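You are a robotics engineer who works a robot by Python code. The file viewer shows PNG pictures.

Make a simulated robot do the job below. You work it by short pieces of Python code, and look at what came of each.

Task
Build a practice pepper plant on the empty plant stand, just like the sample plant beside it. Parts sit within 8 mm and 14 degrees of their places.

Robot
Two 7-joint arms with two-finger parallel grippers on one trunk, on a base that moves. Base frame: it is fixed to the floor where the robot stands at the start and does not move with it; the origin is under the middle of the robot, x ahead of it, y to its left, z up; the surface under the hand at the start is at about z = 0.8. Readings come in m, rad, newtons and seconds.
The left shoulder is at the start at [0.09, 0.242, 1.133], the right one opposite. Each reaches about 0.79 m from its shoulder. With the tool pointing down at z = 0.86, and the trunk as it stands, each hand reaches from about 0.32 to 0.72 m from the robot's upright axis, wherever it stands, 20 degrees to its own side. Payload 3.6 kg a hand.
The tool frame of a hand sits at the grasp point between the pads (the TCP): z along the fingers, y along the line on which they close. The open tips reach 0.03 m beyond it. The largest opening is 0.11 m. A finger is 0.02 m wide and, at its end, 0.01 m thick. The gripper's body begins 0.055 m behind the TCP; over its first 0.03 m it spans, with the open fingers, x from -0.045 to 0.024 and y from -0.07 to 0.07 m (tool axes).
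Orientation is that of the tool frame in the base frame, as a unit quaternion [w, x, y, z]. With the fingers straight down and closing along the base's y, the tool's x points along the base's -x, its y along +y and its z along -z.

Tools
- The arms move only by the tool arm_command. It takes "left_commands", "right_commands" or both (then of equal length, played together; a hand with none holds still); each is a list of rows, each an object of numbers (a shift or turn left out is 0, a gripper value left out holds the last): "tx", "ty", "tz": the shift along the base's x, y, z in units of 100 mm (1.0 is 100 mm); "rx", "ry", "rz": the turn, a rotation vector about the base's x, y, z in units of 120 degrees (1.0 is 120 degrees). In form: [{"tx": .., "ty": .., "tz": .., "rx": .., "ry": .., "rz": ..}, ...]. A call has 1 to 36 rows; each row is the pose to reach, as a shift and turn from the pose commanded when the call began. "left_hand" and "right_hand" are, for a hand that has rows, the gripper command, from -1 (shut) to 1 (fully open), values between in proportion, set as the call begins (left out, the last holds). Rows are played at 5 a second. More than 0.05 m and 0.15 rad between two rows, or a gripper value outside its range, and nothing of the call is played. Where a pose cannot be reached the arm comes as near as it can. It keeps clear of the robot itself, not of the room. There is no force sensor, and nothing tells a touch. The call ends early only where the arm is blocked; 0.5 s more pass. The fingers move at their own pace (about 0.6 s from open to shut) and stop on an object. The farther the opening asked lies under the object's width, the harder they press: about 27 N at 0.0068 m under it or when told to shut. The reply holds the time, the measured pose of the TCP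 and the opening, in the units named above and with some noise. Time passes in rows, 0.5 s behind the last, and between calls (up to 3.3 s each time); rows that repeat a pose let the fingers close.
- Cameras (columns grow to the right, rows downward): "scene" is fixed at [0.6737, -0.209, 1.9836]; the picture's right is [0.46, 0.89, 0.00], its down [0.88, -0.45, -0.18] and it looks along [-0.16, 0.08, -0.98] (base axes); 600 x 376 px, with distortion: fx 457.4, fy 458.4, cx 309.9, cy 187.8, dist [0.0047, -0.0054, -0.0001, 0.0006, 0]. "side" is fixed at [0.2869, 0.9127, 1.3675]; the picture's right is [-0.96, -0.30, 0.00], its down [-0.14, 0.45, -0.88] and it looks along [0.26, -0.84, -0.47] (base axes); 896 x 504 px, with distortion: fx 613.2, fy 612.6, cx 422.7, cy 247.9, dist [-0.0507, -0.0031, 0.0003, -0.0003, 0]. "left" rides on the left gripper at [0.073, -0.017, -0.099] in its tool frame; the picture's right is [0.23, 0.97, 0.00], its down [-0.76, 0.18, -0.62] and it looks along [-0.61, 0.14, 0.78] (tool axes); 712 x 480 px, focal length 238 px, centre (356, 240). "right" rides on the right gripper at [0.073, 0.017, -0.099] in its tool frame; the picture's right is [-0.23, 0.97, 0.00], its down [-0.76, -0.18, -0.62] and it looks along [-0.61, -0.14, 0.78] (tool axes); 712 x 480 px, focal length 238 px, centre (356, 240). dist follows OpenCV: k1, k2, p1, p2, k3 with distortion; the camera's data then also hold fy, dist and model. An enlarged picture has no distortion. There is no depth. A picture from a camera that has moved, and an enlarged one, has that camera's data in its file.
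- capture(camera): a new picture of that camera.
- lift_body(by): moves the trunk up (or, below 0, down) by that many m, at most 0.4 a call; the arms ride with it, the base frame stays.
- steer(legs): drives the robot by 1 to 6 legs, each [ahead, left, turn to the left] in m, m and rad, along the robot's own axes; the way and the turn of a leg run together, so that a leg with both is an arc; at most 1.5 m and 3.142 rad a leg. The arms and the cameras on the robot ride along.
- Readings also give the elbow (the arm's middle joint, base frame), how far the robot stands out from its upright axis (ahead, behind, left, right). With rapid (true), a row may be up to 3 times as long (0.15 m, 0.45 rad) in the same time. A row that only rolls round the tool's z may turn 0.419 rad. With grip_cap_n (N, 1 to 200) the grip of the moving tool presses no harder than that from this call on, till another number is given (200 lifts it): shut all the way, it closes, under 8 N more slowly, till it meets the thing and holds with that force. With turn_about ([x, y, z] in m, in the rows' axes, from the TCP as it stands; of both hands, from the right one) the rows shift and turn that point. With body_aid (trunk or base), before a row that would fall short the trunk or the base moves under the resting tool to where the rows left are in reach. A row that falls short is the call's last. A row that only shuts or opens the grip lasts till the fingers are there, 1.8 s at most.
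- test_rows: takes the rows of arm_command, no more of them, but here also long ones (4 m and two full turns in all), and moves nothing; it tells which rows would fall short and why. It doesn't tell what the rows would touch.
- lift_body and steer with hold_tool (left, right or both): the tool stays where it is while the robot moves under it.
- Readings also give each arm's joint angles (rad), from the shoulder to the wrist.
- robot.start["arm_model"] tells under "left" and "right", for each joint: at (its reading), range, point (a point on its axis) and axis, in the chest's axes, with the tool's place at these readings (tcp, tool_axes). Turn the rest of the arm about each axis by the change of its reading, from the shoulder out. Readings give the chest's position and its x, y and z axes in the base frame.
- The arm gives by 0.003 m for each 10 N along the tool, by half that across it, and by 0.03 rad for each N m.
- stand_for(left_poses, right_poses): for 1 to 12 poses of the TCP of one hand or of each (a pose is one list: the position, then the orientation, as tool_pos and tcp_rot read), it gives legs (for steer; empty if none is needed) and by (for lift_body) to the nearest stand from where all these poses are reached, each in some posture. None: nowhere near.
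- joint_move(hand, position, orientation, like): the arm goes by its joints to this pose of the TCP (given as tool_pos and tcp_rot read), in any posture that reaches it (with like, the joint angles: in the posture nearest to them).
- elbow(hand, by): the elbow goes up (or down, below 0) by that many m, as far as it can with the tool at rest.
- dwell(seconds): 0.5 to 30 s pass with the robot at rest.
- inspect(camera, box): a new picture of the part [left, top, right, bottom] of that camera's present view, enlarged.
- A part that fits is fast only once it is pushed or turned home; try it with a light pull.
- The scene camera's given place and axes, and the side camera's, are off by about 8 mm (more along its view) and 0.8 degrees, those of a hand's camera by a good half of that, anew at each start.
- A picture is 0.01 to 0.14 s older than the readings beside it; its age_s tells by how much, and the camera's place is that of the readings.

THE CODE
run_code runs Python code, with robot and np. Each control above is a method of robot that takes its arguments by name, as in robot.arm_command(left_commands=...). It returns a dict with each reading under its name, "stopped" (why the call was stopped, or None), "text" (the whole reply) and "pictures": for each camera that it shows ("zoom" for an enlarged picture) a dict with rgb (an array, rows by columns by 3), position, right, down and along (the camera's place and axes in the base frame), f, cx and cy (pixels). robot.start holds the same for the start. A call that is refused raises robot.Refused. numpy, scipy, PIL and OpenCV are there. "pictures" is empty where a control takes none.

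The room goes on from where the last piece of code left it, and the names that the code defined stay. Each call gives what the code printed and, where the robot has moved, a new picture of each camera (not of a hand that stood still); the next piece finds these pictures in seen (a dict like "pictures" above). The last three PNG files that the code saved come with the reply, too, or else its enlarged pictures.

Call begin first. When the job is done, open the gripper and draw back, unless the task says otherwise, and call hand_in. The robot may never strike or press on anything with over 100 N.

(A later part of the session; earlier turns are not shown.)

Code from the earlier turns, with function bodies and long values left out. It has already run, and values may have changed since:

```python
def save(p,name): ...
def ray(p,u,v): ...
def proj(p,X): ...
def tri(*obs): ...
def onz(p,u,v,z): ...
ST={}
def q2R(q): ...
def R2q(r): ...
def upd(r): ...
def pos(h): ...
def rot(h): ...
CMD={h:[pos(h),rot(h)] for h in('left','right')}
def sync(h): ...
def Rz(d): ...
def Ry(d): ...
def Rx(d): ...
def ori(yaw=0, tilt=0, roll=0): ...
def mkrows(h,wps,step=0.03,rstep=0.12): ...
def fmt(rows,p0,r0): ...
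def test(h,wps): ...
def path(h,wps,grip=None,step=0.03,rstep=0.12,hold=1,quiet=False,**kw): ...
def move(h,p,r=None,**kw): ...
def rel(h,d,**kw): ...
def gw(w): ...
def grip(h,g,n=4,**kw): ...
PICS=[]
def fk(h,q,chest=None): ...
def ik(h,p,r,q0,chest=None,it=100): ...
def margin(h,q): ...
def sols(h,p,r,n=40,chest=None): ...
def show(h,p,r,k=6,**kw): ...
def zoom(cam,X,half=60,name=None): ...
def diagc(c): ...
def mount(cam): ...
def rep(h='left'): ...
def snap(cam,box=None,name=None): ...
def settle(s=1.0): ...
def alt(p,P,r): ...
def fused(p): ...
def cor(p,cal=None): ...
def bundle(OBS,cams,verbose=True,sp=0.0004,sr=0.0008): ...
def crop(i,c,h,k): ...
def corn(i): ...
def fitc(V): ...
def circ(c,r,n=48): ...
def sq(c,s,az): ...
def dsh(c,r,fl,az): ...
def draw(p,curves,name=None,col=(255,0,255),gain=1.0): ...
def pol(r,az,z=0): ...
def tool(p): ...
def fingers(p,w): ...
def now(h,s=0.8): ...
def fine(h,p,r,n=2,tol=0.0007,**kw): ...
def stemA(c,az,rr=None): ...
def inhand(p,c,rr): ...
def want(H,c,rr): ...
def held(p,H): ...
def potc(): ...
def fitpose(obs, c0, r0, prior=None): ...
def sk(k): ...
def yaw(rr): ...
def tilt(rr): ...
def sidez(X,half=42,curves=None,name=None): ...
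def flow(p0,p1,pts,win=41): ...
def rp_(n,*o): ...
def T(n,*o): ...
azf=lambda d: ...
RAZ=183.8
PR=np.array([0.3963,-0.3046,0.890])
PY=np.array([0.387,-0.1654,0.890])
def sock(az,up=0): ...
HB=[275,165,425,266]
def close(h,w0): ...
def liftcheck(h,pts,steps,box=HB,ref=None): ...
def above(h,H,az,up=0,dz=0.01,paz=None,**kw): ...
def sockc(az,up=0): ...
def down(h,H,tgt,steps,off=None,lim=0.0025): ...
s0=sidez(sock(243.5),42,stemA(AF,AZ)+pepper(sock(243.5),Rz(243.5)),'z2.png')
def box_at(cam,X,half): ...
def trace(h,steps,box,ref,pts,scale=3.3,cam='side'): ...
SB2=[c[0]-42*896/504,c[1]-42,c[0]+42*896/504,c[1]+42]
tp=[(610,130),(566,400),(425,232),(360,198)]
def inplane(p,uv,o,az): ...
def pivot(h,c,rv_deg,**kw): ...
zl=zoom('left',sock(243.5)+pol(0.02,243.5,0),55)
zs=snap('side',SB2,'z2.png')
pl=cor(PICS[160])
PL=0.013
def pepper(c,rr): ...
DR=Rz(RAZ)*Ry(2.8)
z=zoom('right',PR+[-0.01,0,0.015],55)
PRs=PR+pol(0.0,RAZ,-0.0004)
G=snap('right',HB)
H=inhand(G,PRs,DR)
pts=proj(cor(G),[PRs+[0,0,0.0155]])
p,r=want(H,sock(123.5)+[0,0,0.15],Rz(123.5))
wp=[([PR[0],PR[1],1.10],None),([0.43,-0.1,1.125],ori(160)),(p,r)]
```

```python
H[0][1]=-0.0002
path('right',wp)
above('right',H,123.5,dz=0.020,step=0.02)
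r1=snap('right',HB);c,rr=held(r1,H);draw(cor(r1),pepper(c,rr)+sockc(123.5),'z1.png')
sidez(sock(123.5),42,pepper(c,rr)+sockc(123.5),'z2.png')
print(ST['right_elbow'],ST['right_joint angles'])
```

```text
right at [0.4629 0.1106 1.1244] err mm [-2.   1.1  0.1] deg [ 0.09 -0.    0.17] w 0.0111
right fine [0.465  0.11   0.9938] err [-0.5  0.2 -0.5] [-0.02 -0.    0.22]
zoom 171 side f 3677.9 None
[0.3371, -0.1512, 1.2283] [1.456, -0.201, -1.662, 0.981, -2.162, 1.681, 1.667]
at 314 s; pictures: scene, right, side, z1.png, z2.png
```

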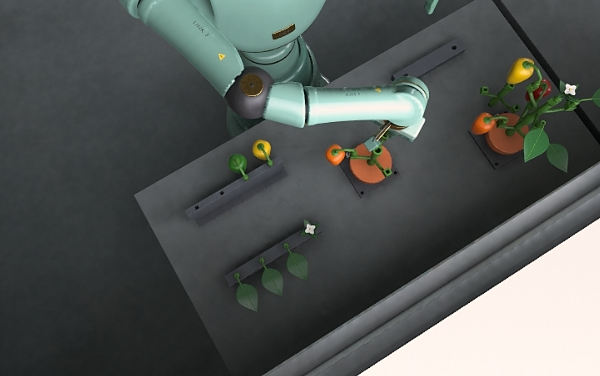

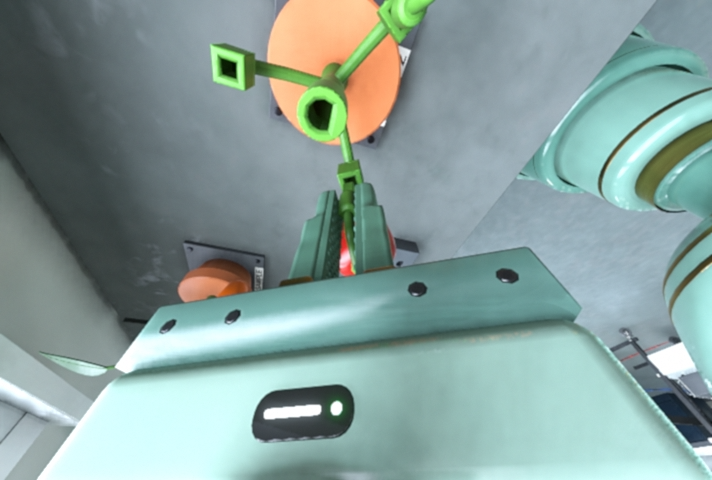

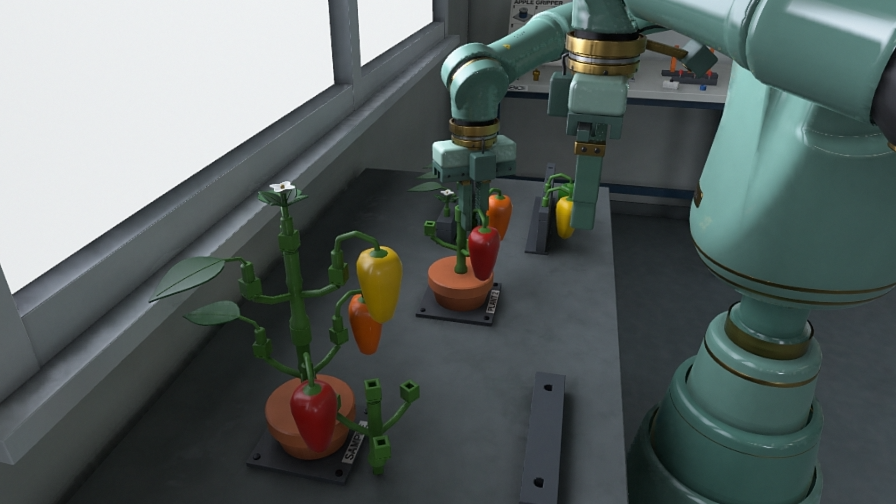

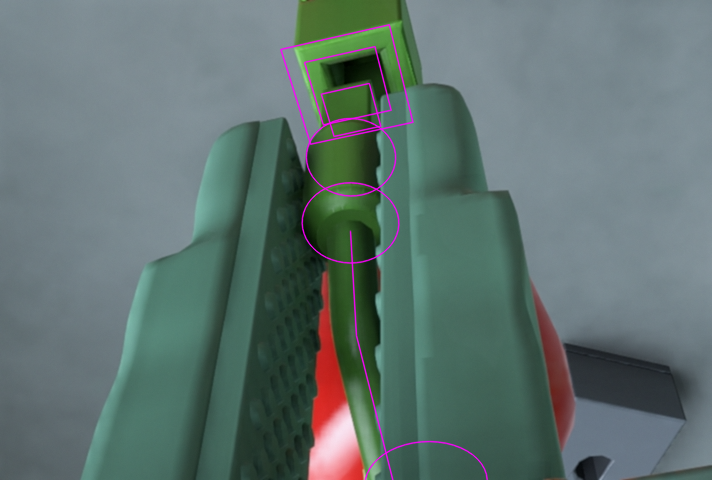

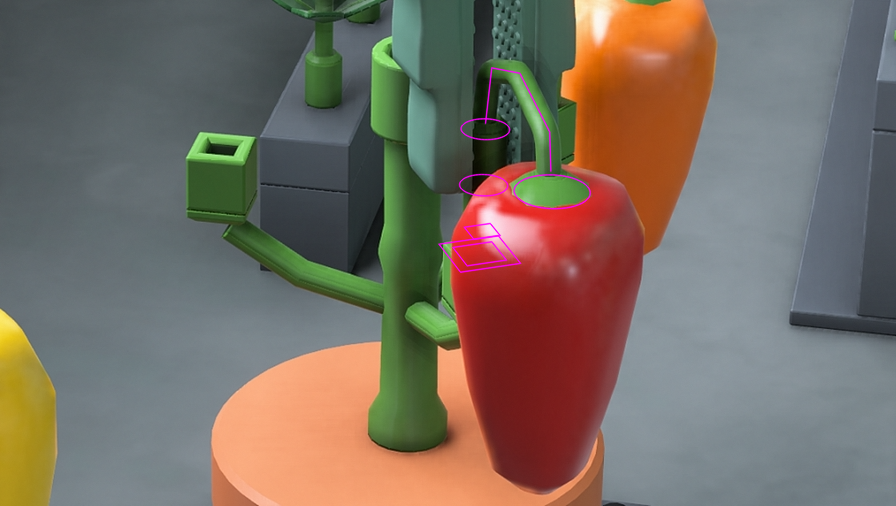

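```python
def shift(p,uvs,model):
    model=np.array(model);d=[]
    for uv in uvs:
        X=onz(p,*uv,model[0,2]);k=np.argmin(np.linalg.norm(model-X,axis=1));d.append(X-model[k])
    print('shift mm',(np.array(d)*1000).round(1));return np.mean(d,0)
d=shift(cor(r1),[(293,46),(401,21)],sockc(123.5)[0])
tg=sock(123.5)+d*0.9
def sc_(c,az): return [sq(c,0.016,az),sq(c,0.0105,az)]
fine('right',*want(H,tg+[0,0,0.0155],Rz(123.5)),step=0.004,tol=0.0005)
HB2=[290,155,410,236]
r1=snap('right',HB2);c,rr=held(r1,H);draw(cor(r1),pepper(c,rr)[:3]+sc_(tg,123.5),'z1.png',gain=1.4)
```

```text
shift mm [[-1.6 -1.1  0. ]
 [-1.4 -1.1  0. ]]
right fine [0.464  0.1092 0.9908] err [-0.1  0.3  1. ] [-0.07 -0.04  0.2 ]
at 318 s; pictures: scene, right, side, z1.png
```

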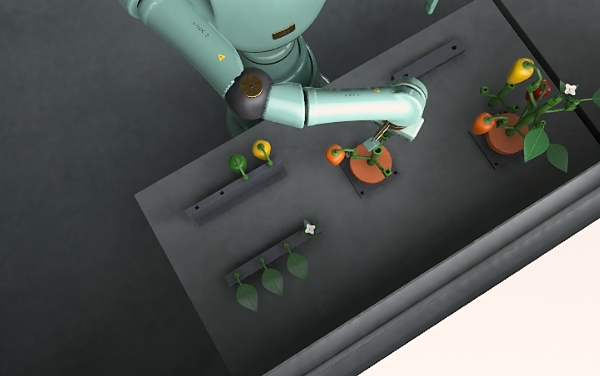

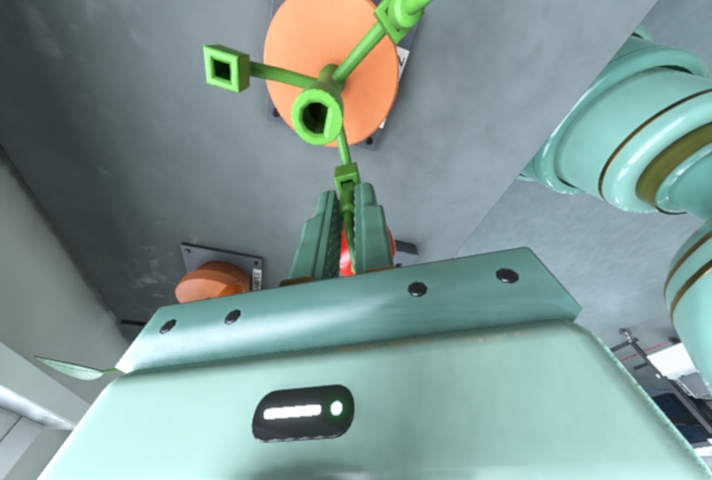

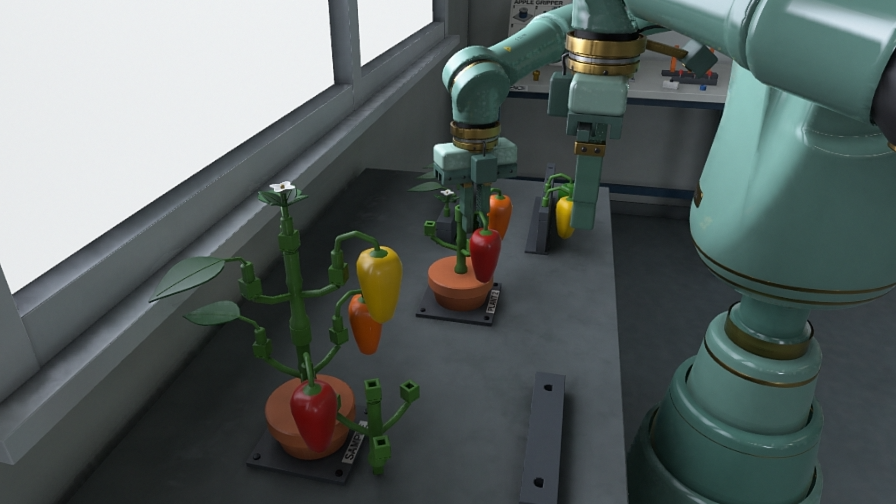

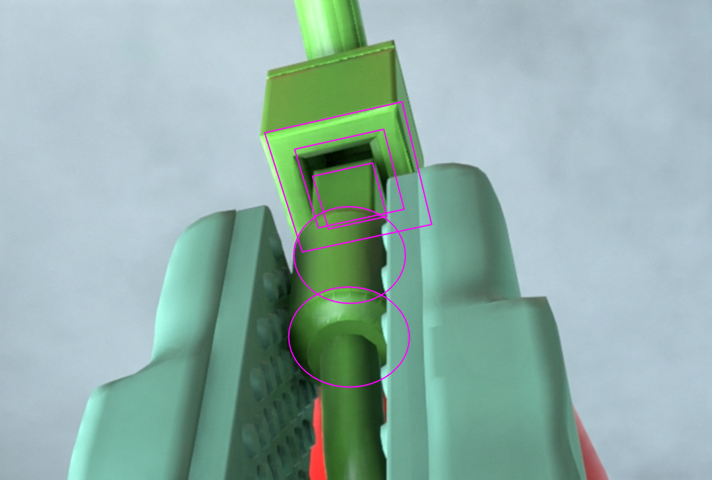

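```python
off=down('right',H,tg,[0.003,0.003,0.004,0.004,0.002,0.002,0.002,0.002],lim=0.0038)
r1=snap('right',HB2);c,rr=held(r1,H);draw(cor(r1),pepper(c,rr)[:3]+sc_(tg,123.5),'z1.png',gain=1.4)
SB3=box_at('side',sock(123.5),42);s0=snap('side',SB3);draw(cor(s0),pepper(sock(123.5),Rz(123.5)),'z2.png')
```

```text
part-target mm [ 0.5  0.1 12.5] give [ 0.5 -0.2 -0.9] tilt [-0.11  0.  ] yaw 123.7 0.0111
part-target mm [ 0.1  0.2 10.6] give [ 0.2 -0.1  0.1] tilt [-0.03  0.02] yaw 123.8 0.0111
part-target mm [-0.2  0.6  5.9] give [-0.2  0.3 -0.6] tilt [-0.19  0.05] yaw 123.8 0.0111
part-target mm [0.  0.6 2. ] give [ 0.1  0.3 -0.5] tilt [-0.09  0.05] yaw 123.8 0.0111
part-target mm [1. 0. 1.] give [ 1.1 -0.3  0.6] tilt [-0.04 -0.06] yaw 123.7 0.0111
part-target mm [0.2 0.3 0.1] give [ 0.2 -0.1  1.7] tilt [-0.25 -0.01] yaw 123.7 0.0111
part-target mm [0.7 0.3 0.4] give [ 0.8 -0.   3.9] tilt [-0.17 -0.09] yaw 123.7 0.0111
resist
at 326 s; pictures: scene, right, side, z1.png, z2.png
```

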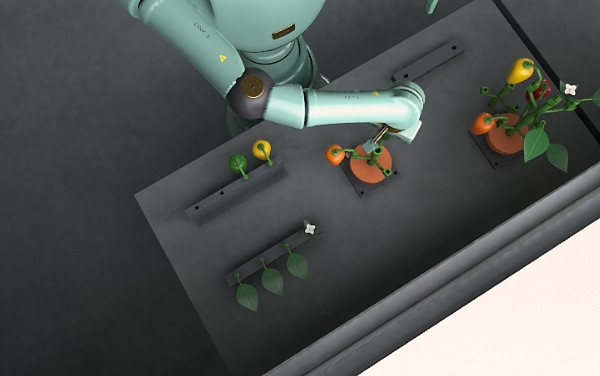

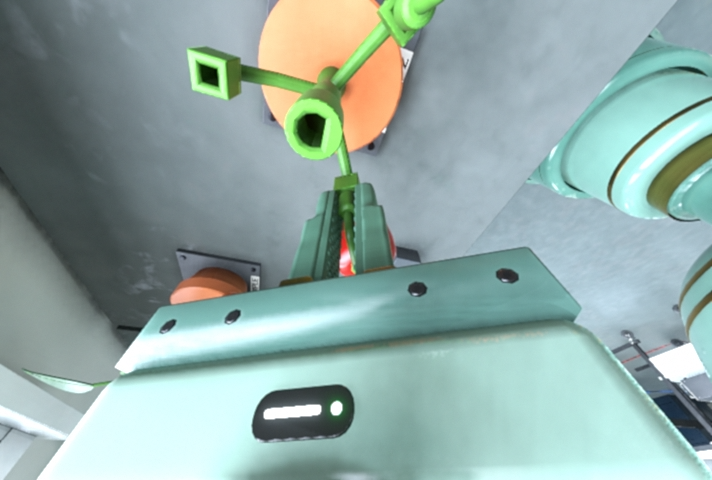

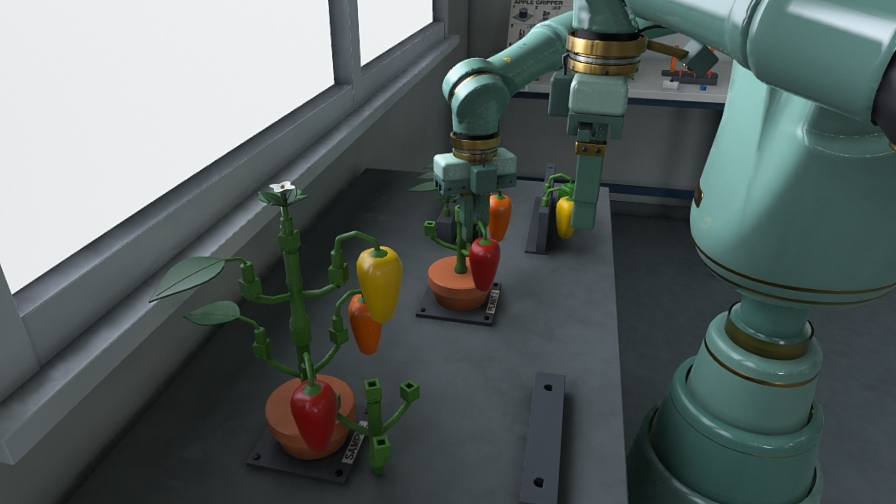

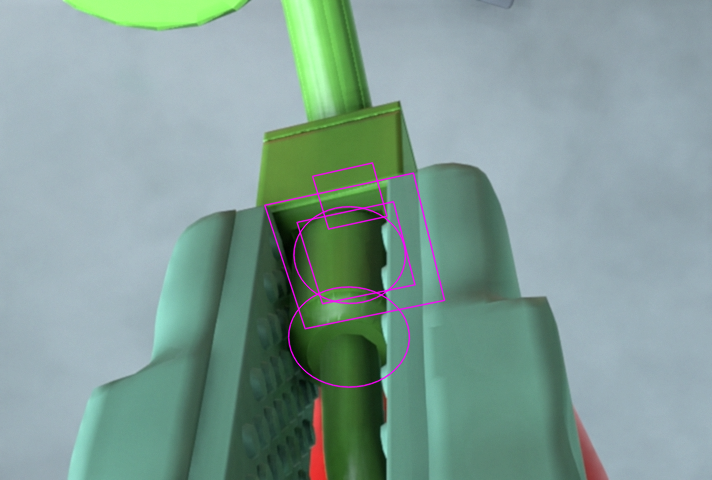

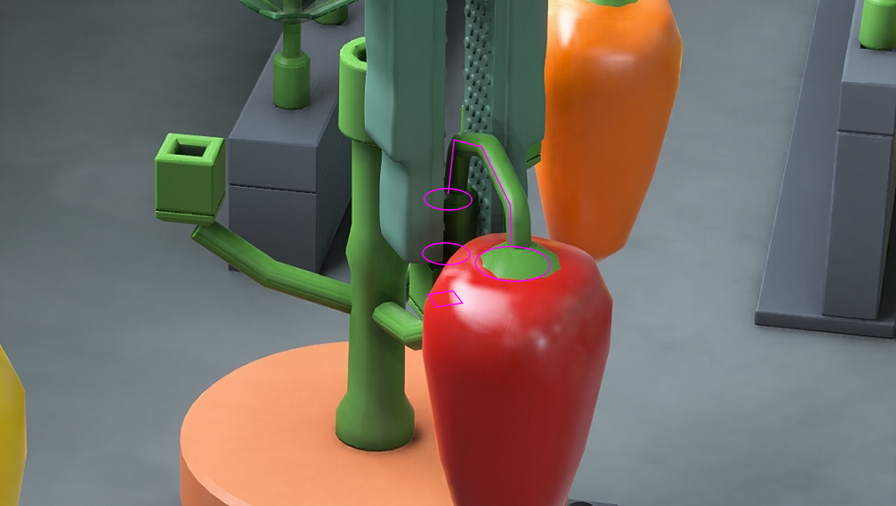

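```python
tp=[(519,250),(600,280),(400,255),(190,150)]
s=trace('right',[-2,4,2,1,1,1,1],SB3,s0,tp)
```

```text
cmd 967.8 meas 974.7 up mm [-0.03  0.05 -0.02  0.  ] right [-0.02 -0.02 -0.01 -0.  ]
cmd 971.8 meas 974.7 up mm [0.05 0.   0.03 0.01] right [-0.06  0.   -0.01 -0.  ]
cmd 973.8 meas 974.3 up mm [0.14 0.05 0.1  0.02] right [-0.1   0.02 -0.01 -0.  ]
cmd 974.8 meas 974.7 up mm [0.17 0.02 0.21 0.03] right [ 0.01  0.15  0.05 -0.  ]
cmd 975.8 meas 976.3 up mm [1.62 0.44 1.39 0.03] right [ 0.08  0.69  0.25 -0.  ]
cmd 976.8 meas 978.0 up mm [3.22 0.7  2.78 0.03] right [ 0.02  1.16  0.3  -0.01]
cmd 977.8 meas 979.0 up mm [4.38 1.02 4.11 0.03] right [0.25 1.64 0.44 0.  ]
at 334 s; pictures: scene, right, side, 788_zoom.png, 792_zoom.png, 796_zoom.png
```

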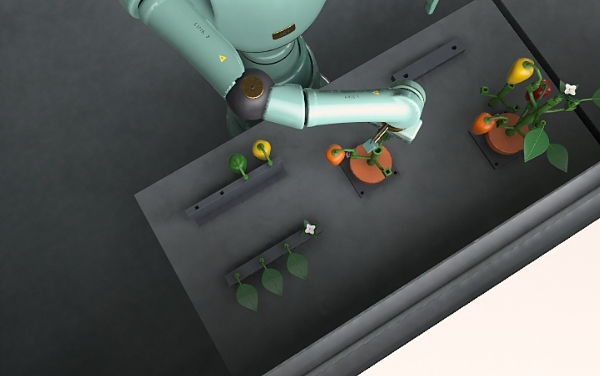

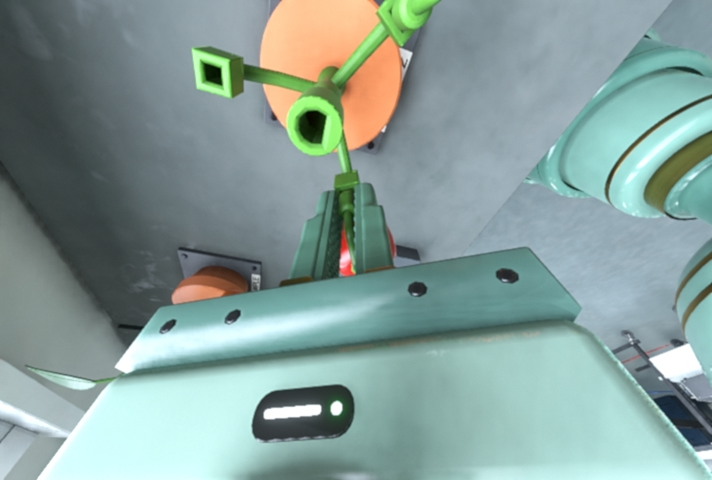

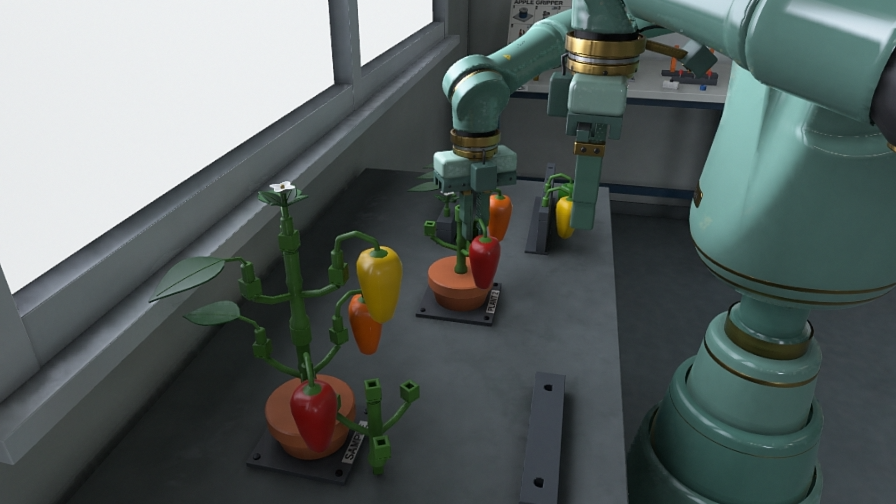

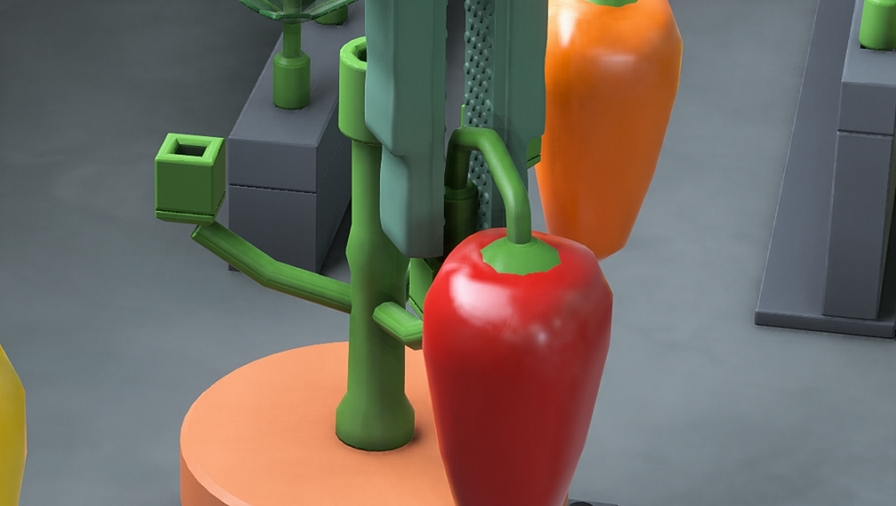

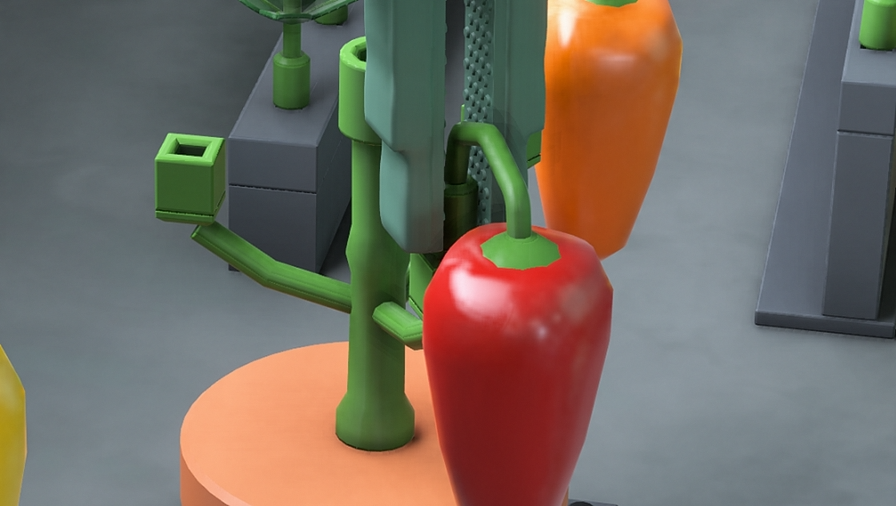

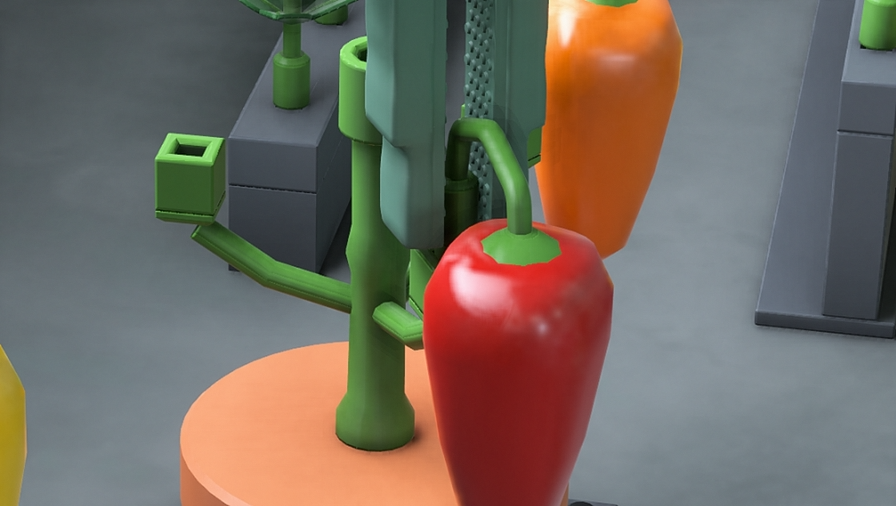

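```python
rel('right',[0,0,-0.006],step=0.002);settle(0.5)
grip('right',gw(0.03));rel('right',[0,0,0.012],step=0.004);rel('right',[0,0,0.08]);settle()
s1=snap('side',SB3);draw(cor(s1),pepper(sock(123.5),Rz(123.5)),'z1.png')
path('right',[([0.46,0.08,1.14],ori(130)),([0.46,-0.15,1.16],ori(230)),([0.48,-0.25,1.16],ori(330))])
move('left',[0.30,0.36,1.22],ori(0,0))
r=upd(robot.lift_body(by=-0.10));print(r['text']);settle(1)
for h in('left','right'): CMD[h]=list(now(h))
```

```text
right at [0.4633 0.1084 0.9741] err mm [-0.9 -0.2  2.3] deg [-0.01 -0.17  0.24] w 0.0111
right at [0.4655 0.1077 0.9733] err mm [ 1.3 -0.9  1.5] deg [-0.01 -0.17  0.24] w 0.0299
right at [0.4656 0.1086 0.984 ] err mm [ 1.4 -0.   0.2] deg [ 0.09 -0.23  0.24] w 0.0299
right at [0.4627 0.108  1.0647] err mm [-1.5 -0.6  0.9] deg [-0.02 -0.17  0.14] w 0.0299
right at [ 0.4798 -0.2491  1.1608] err mm [-0.2  0.9  0.8] deg [ 0.39  0.13 -0.02] w 0.0299
left at [0.3    0.3599 1.2194] err mm [ 0.  -0.1 -0.6] deg [-0.23  0.    0.  ] w 0.1099
t: 350.3
left_tool_pos: [0.3003, 0.3595, 1.1186]
left_tcp_rot: [0.0, 0.0, 1.0, -0.002]
left_gripper_width: 0.1099
left_joint angles: [2.171, 1.532, -1.531, 2.356, 2.883, -2.433, 1.82]
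left_elbow: [0.1062, 0.5518, 1.2059]
right_tool_pos: [0.4786, -0.2495, 1.0612]
right_tcp_rot: [0.0, 0.26, 0.966, 0.003]
right_gripper_width: 0.0299
right_joint angles: [2.073, 0.874, -1.836, 1.829, -1.927, 1.843, -2.279]
right_elbow: [0.2825, -0.4645, 1.2573]
trunk travel left (down, up): [-0.3, 0.463]
robot x, y, heading: [0.0005, 0.0002, -0.003]
stands out: [0.533, 0.27, 0.618, 0.534]
chest position: [0.0512, 0.0009, 1.1896]
chest axes: [[0.9895, 0.0, -0.1446], [0.0, 1.0, -0.0001], [0.1446, 0.0001, 0.9895]]
at 353 s; pictures: scene, right, left, side, z1.png
```

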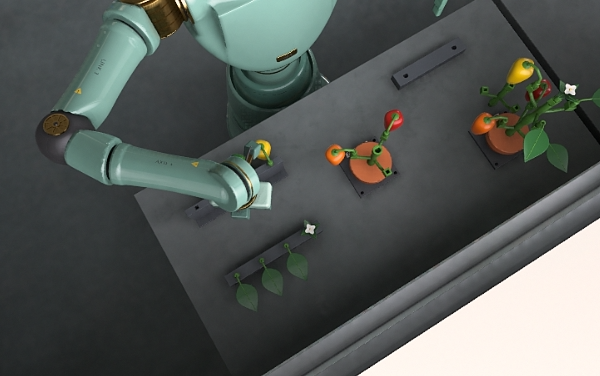

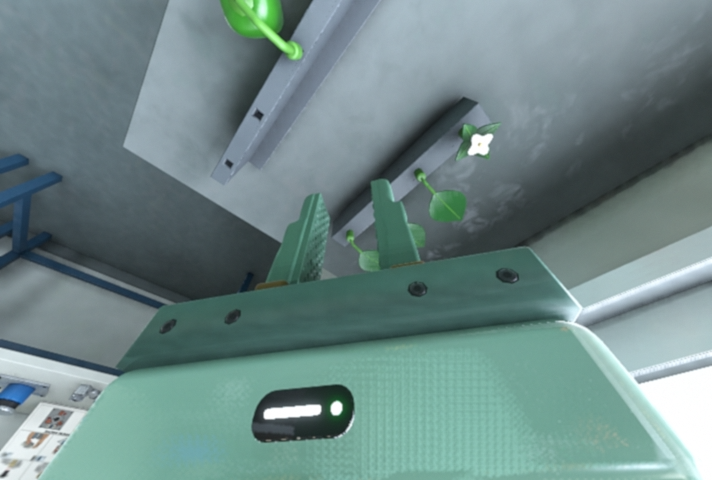

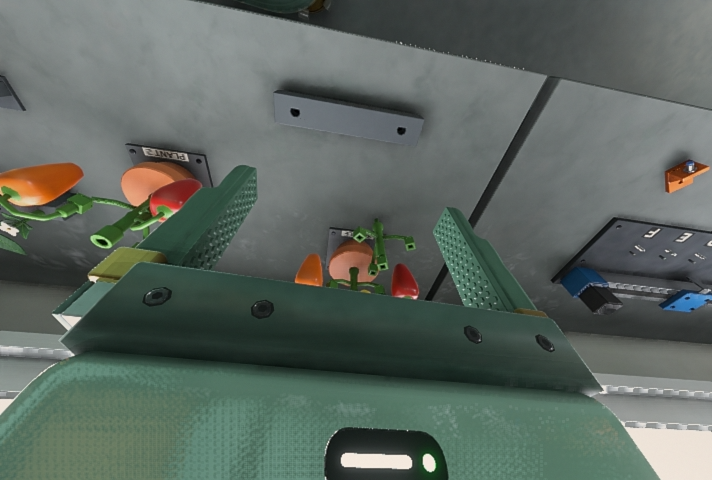

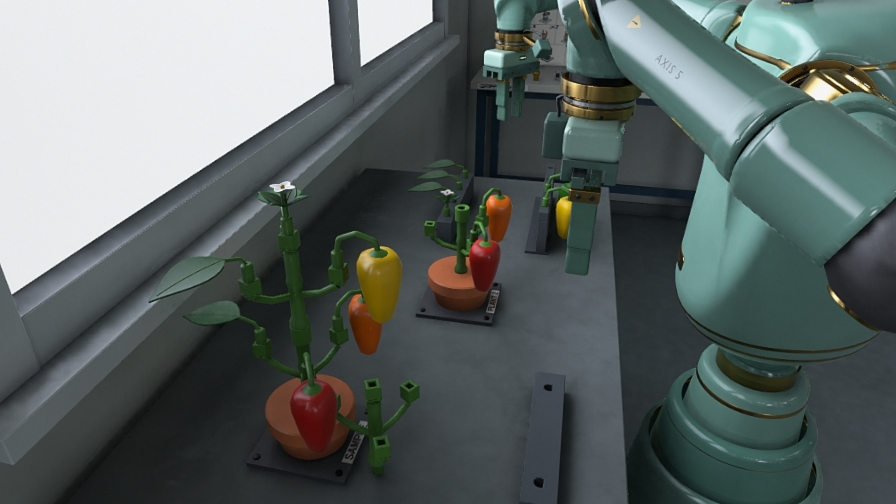

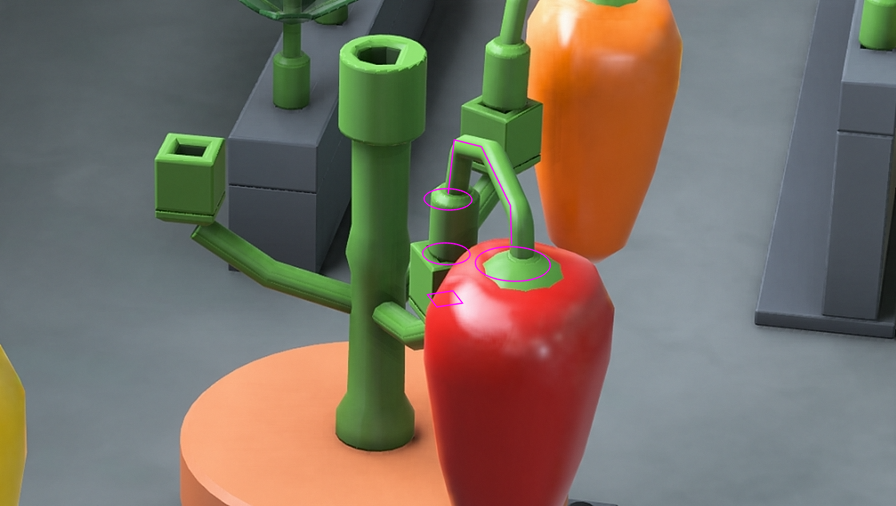

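```python
move('right',[0.59,-0.29,1.0],ori(-10,0),grip=1);settle()
zoom('right',[0.62,-0.29,0.87],80,'z1.png')
move('right',[0.61,-0.27,0.98],ori(-90,0));settle()
zoom('right',[0.62,-0.29,0.87],95,'z2.png')
move('right',[0.60,-0.20,0.98],ori(-180,0));settle()
zoom('right',[0.595,-0.19,0.87],75,'z3.png')
print(ST['right_joint angles'])
```

```text
right at [ 0.5904 -0.2896  1.0018] err mm [0.4 0.4 1.8] deg [-0.25 -0.21  0.02] w 0.1099
zoom 177 right f 710.8 z1.png
right at [ 0.6099 -0.2693  0.9781] err mm [-0.1  0.7 -1.9] deg [-0.16  0.16  0.16] w 0.1099
zoom 179 right f 599.9 z2.png
right at [ 0.6008 -0.1999  0.98  ] err mm [0.8 0.1 0. ] deg [ 0.34  0.23 -0.11] w 0.1099
zoom 181 right f 758.6 z3.png
[1.728, 0.489, -1.653, 1.182, -2.096, 1.819, 0.119]
at 364 s; pictures: scene, right, side, z1.png, z2.png, z3.png
```

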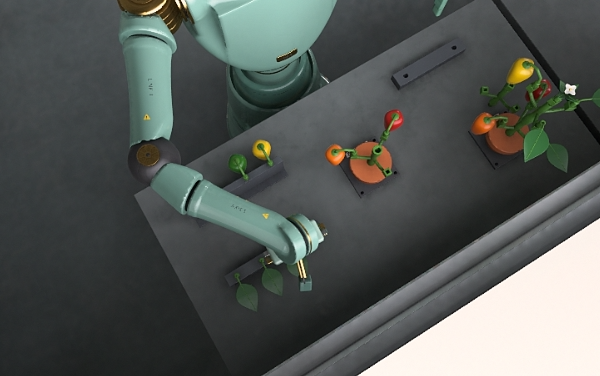

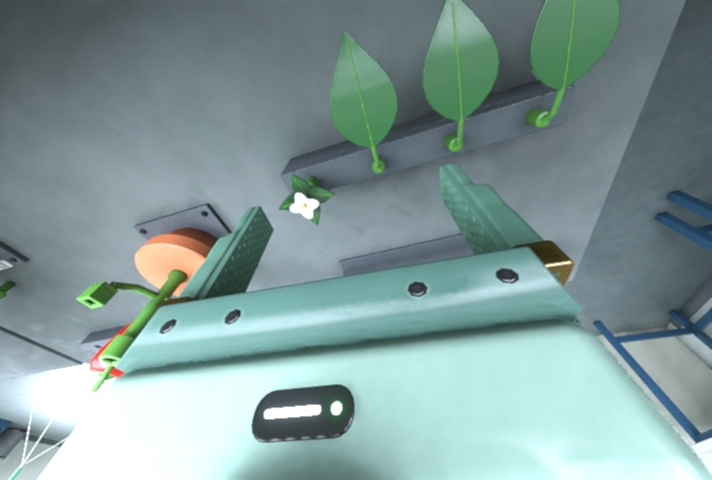

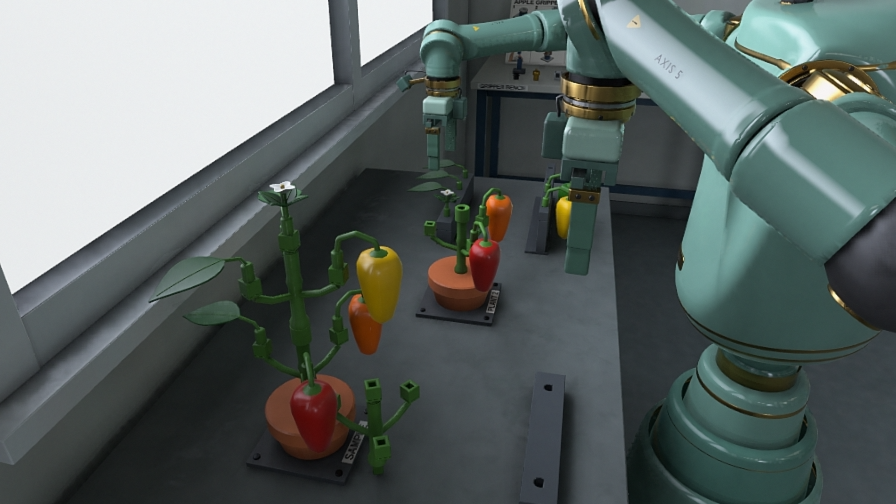

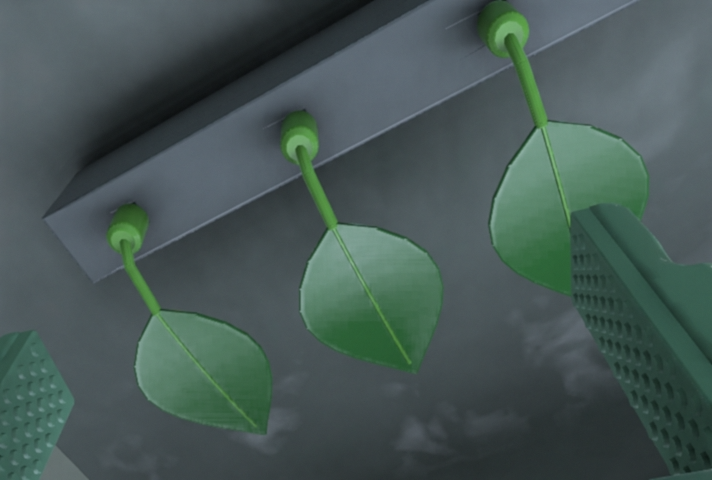

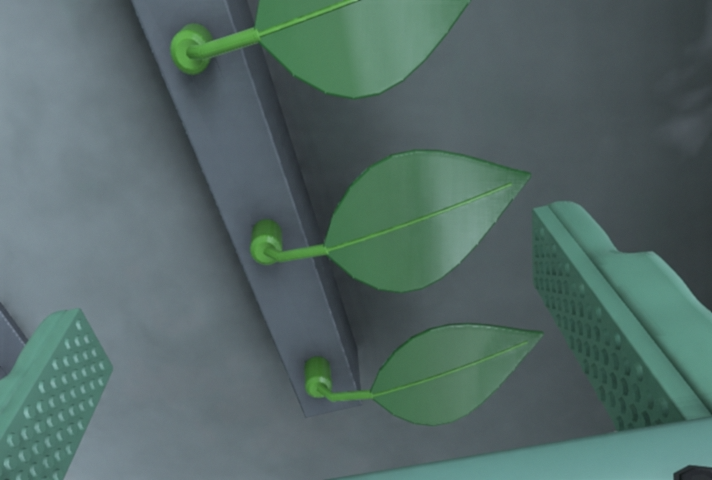

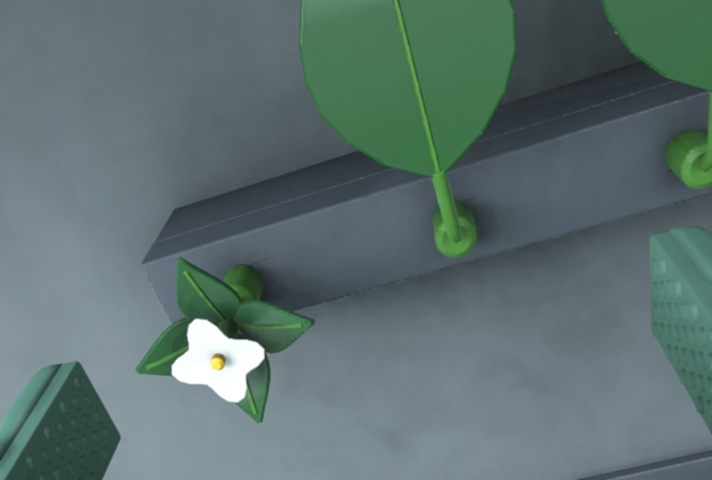

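```python
L1=T('l1',(64,96,249),(68,62,300),(66,538,184),(177,510,39),(179,191,52),(181,455,238))
L2=T('l2',(66,319,210),(177,300,149),(179,265,250))
L3=T('l3',(66,109,233),(177,125,241),(179,318,387))
b1=T('b1',(64,110,371),(68,133,393),(66,548,271),(177,543,125),(179,259,35),(181,439,174))
b2=T('b2',(66,331,293),(177,333,227),(179,327,250))
b3=T('b3',(66,126,315),(177,156,313),(179,372,396))
t2=T('t2',(66,398,437),(177,417,374),(179,531,174))
t3=T('t3',(177,265,435),(179,545,333))
t1=T('t1',(66,574,420),(180,346,32))
for L,b,t in((L1,b1,t1),(L2,b2,t2),(L3,b3,t3)): print(b-L,t-L,azf(t-L),np.hypot(*(t-L)[:2]))
FL=T('flower',(64,450,274),(68,375,346),(181,218,363))
for n,o in dict(mx=[(64,449,116),(181,261,422)],my=[(64,303,270),(181,315,321),(68,241,346)],px=[(64,436,373),(181,180,258)],py=[(181,136,371),(68,515,254)]).items():
    d=T('sepal '+n,*o)-FL;print(d,azf(d),np.hypot(*d[:2]))
k1=T('corner',(64,540,90),(68,460,9));k2=T('corner2',(68,511,99),(181,142,264));k3=T('corner3',(66,26,174),(177,44,217),(179,305,416));print(azf(k1-k3))
print(inplane(cor(PICS[68]),(345,108),FL,93.8),inplane(cor(PICS[68]),(354,180),FL,93.8),inplane(cor(PICS[68]),(362,240),FL,93.8),inplane(cor(PICS[68]),(374,325),FL,93.8))
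```

```text
l1 [ 0.5841 -0.2223  0.8679] [0.5 0.1 0.3 0.3 0.2 0.4]
l2 [ 0.5883 -0.2917  0.8681] [0.5 0.1 0.5]
l3 [ 0.5929 -0.3613  0.8675] [0.6 0.2 0.4]
b1 [ 0.6075 -0.2207  0.8809] [0.5 0.9 0.3 0.5 0.5 0.2]
b2 [ 0.6122 -0.2909  0.8797] [0.5 0.6 0.2]
b3 [ 0.6166 -0.3606  0.8801] [0.2 0.3 0.4]
t2 [ 0.6877 -0.2852  0.8664] [0.3 0.2 0.1]
t3 [ 0.6934 -0.3558  0.8647] [0.2 0.2]
t1 [ 0.6823 -0.2161  0.8669] [0.3 0.3]
[0.0234 0.0016 0.013 ] [ 0.0982  0.0063 -0.001 ] 3.6475201122217804 0.09840401543385412
[0.0238 0.0008 0.0116] [ 0.0993  0.0066 -0.0017] 3.7729511206987953 0.09955777560414714
[0.0237 0.0007 0.0127] [ 0.1005  0.0054 -0.0028] 3.0824563582206497 0.10063950818590642
flower [ 0.5778 -0.153   0.9017] [0.5 0.3 0.3]
sepal mx [ 0.5504 -0.1546  0.8922] [0.1 0.1]
[-0.0274 -0.0016 -0.0095] 183.2942754510855 0.02747364286265074
sepal my [ 0.5798 -0.1802  0.8929] [0.5 0.2 0.6]
[ 0.002  -0.0271 -0.0088] 274.1928793994824 0.027208117249650162
sepal px [ 0.6052 -0.151   0.8923] [0. 0.]
[ 0.0273  0.0021 -0.0094] 4.332951090747485 0.027411814410488525
sepal py [ 0.5762 -0.1254  0.8929] [0. 0.]
[-0.0016  0.0276 -0.0088] 93.38635846105483 0.0276549035426816
corner [ 0.5609 -0.1245  0.8505] [0.3 0.3]
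corner2 [ 0.5908 -0.1224  0.8497] [0. 0.]
corner3 [ 0.5788 -0.3915  0.8496] [0.5 0.5 0.2]
93.84153365411557
[  0.2596 -52.5433] [  0.2    -35.2872] [  0.2513 -21.7493] [ 0.4449 -3.778 ]
at 364 s; pictures: none, as the robot has not moved
```

```python
LAZ=3.8
LV=[np.array([0.5839,-0.2221,0.8503])+pol(0.07*k,273.8) for k in range(3)]
DL=Rz(LAZ)*Ry(2.3)
LS=[v+pol(-0.0006,LAZ) for v in LV]
def leaf(c,rr):
    cv=[circ([0,0,0],0.006),circ([0,0,0.0155],0.006),sq([0,0,-PL],0.007,0),np.array([[0,0,0.017],[0.002,0,0.025],[0.023,0,0.031],[0.099,0,0.020]])]
    return [np.array(c)+rr.apply(v) for v in cv]
test('right',[([0.59,-0.28,0.98],ori(-90)),(LV[2]+[0,0,0.10],ori(LAZ)),(LV[2]+[0,0,0.033],ori(LAZ)),(LV[2]+[0,0,0.2],ori(LAZ)),(sock(3.5)+[0,0,0.11],ori(3.5,2.3)),(sock(3.5)+[0,0,0.025],ori(3.5,2.3))])
```

```text
right hand would fall short: row 16, 29, 30, 31, 32, 33, 34 (row 16: joint 7 at its end (1 is at the shoulder); short by 0.004 m and 0.07 rad; another posture of the arm reaches the last pose; with body_aid the robot looks for a place from which the rows are in reach)
at 364 s; pictures: scene, side
```

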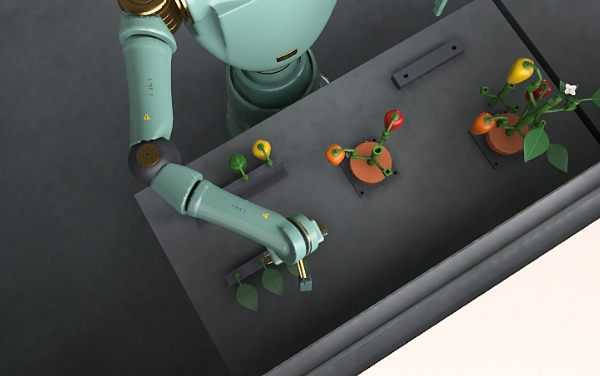

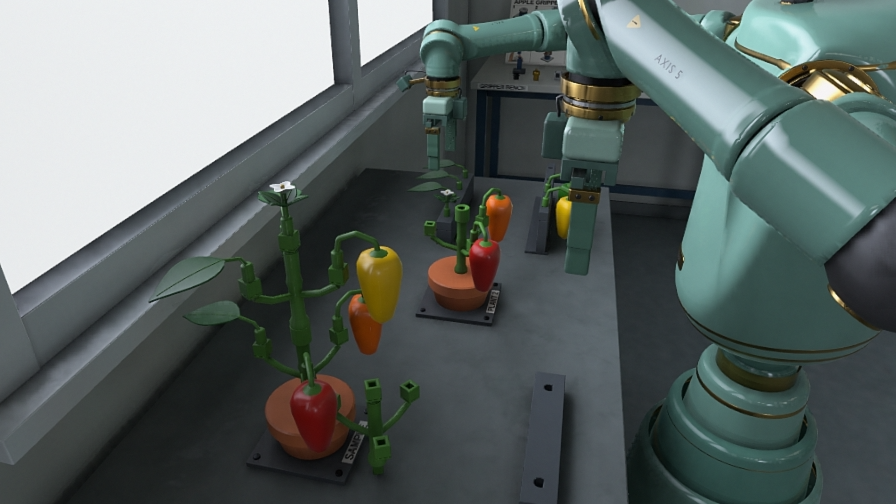

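```python
HD=183.8
test('right',[(LV[2]+[0,0,0.10],ori(HD)),(LV[2]+[0,0,0.033],ori(HD)),(LV[2]+[0,0,0.2],ori(HD)),(sock(3.5)+[0,0,0.11],ori(HD,-2.3)),(sock(3.5)+[0,0,0.025],ori(HD,-2.3))])
move('right',LV[2]+[0,0,0.11],ori(HD),grip=gw(0.032))
fine('right',LV[2]+[0,0,0.06],ori(HD),step=0.015,n=1)
z=zoom('right',LV[2]+[0.01,0,0.015],55);draw(cor(z),leaf(LS[2],DL),'z1.png')
fine('right',LV[2]+[0,0,0.0335],ori(HD),step=0.008)
z=snap('right',HB);draw(cor(z),leaf(LS[2],DL),'z2.png')
```

```text
every row is in reach
right at [ 0.5926 -0.3594  0.9573] err mm [-0.6  2.4 -3. ] deg [ 0.34  0.13 -0.02] w 0.032
right fine [ 0.5924 -0.3622  0.9104] err [-0.7 -0.4  0.1] [-0.09  0.36  0.03]
zoom 183 right f 1031.5 None
right fine [ 0.5927 -0.3621  0.8848] err [-0.5 -0.3  1. ] [ 0.1  -0.25  0.46]
at 374 s; pictures: scene, right, side, z1.png, z2.png
```

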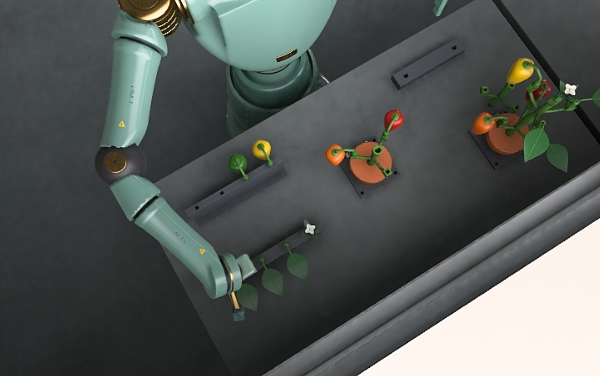

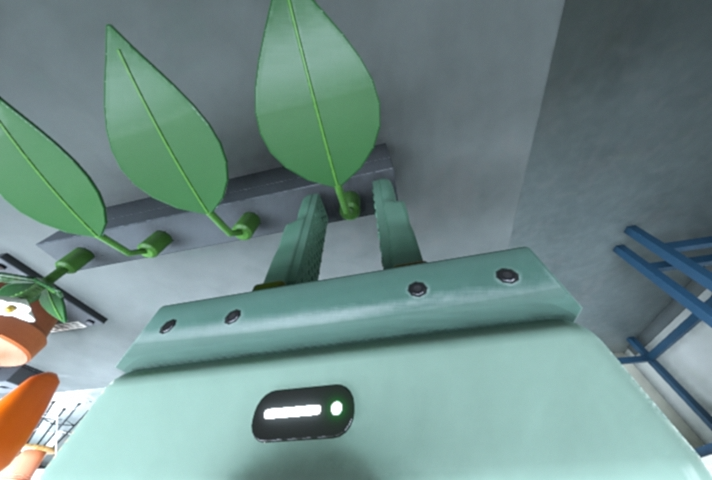

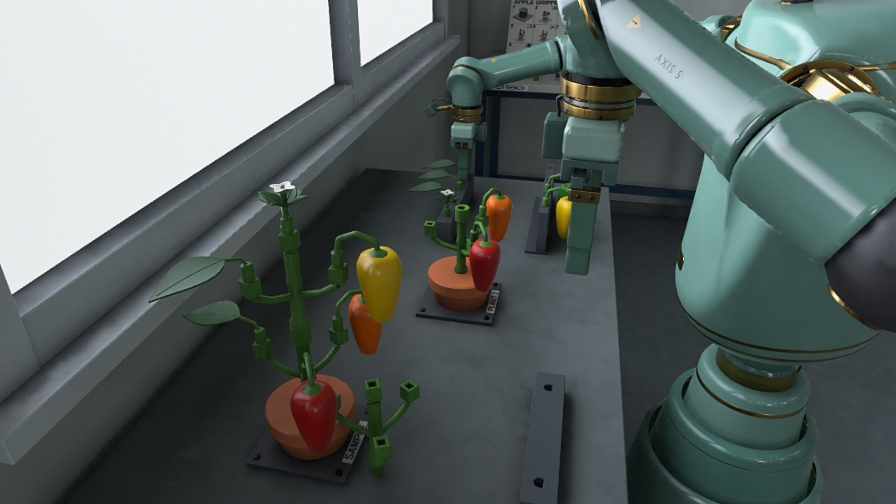

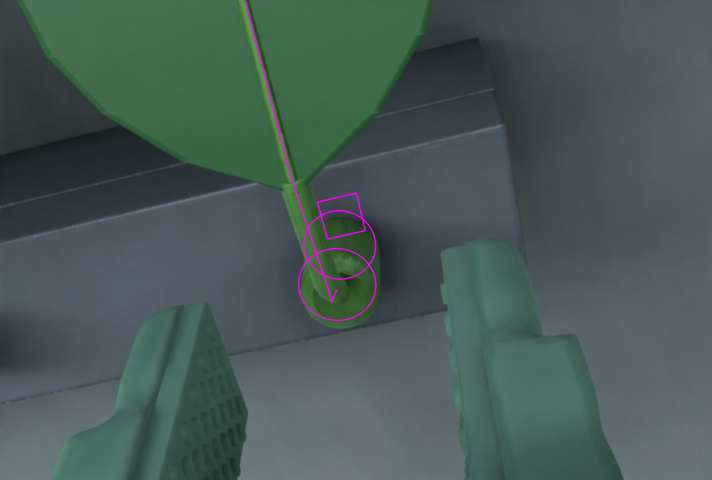

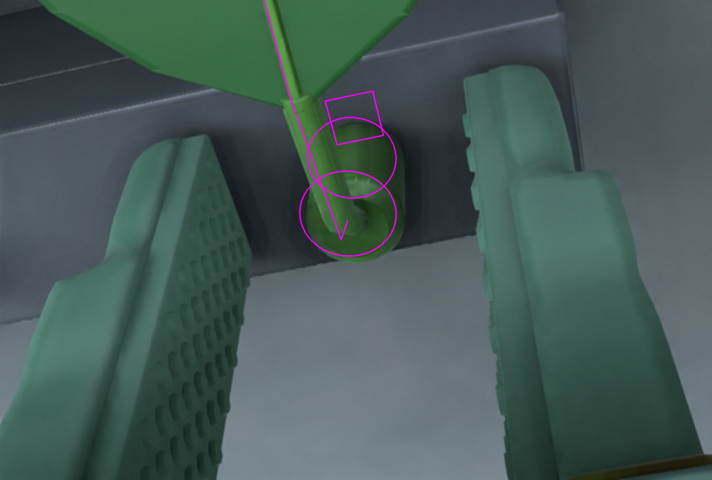

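```python
Ls=LS[2]+[-0.0008,-0.0007,0]
rel('right',[-0.0005,-0.0005,-0.0008],quiet=True)
close('right',0.018)
G=snap('right',HB);H=inhand(G,Ls,DL);print(H[0]);H[0][1]=-0.0002
pts=[(295,100)]
r1=liftcheck('right',pts,[0.004,0.006,0.012,0.05],ref=G)
c,rr=held(r1,H);draw(cor(r1),leaf(c,rr),'z1.png',gain=1.4)
```

```text
right at [ 0.5924 -0.3632  0.883 ] err mm [ 0.3 -0.9 -1.5] deg [0.14 0.36 0.5 ] w 0.0118
right at [ 0.5924 -0.3631  0.8826] err mm [ 0.3 -0.8 -1.9] deg [0.02 0.58 0.39] w 0.0111
[-0.0009  0.0004  0.0329]
cmd z 0.8885 lag mm [-0.6  0.2  0.8] flow [-0.1 -0. ] 0.0111
cmd z 0.8945 lag mm [-0.4 -0.   0.5] flow [-0.1 -0. ] 0.0111
cmd z 0.9065 lag mm [-0.2  1.1  0.5] flow [-0.  -0.1] 0.0111
cmd z 0.9565 lag mm [-0.7 -0.5 -0.1] flow [ 7.8 25.1] 0.0111
SLIP?
at 386 s; pictures: scene, right, side, z1.png
```

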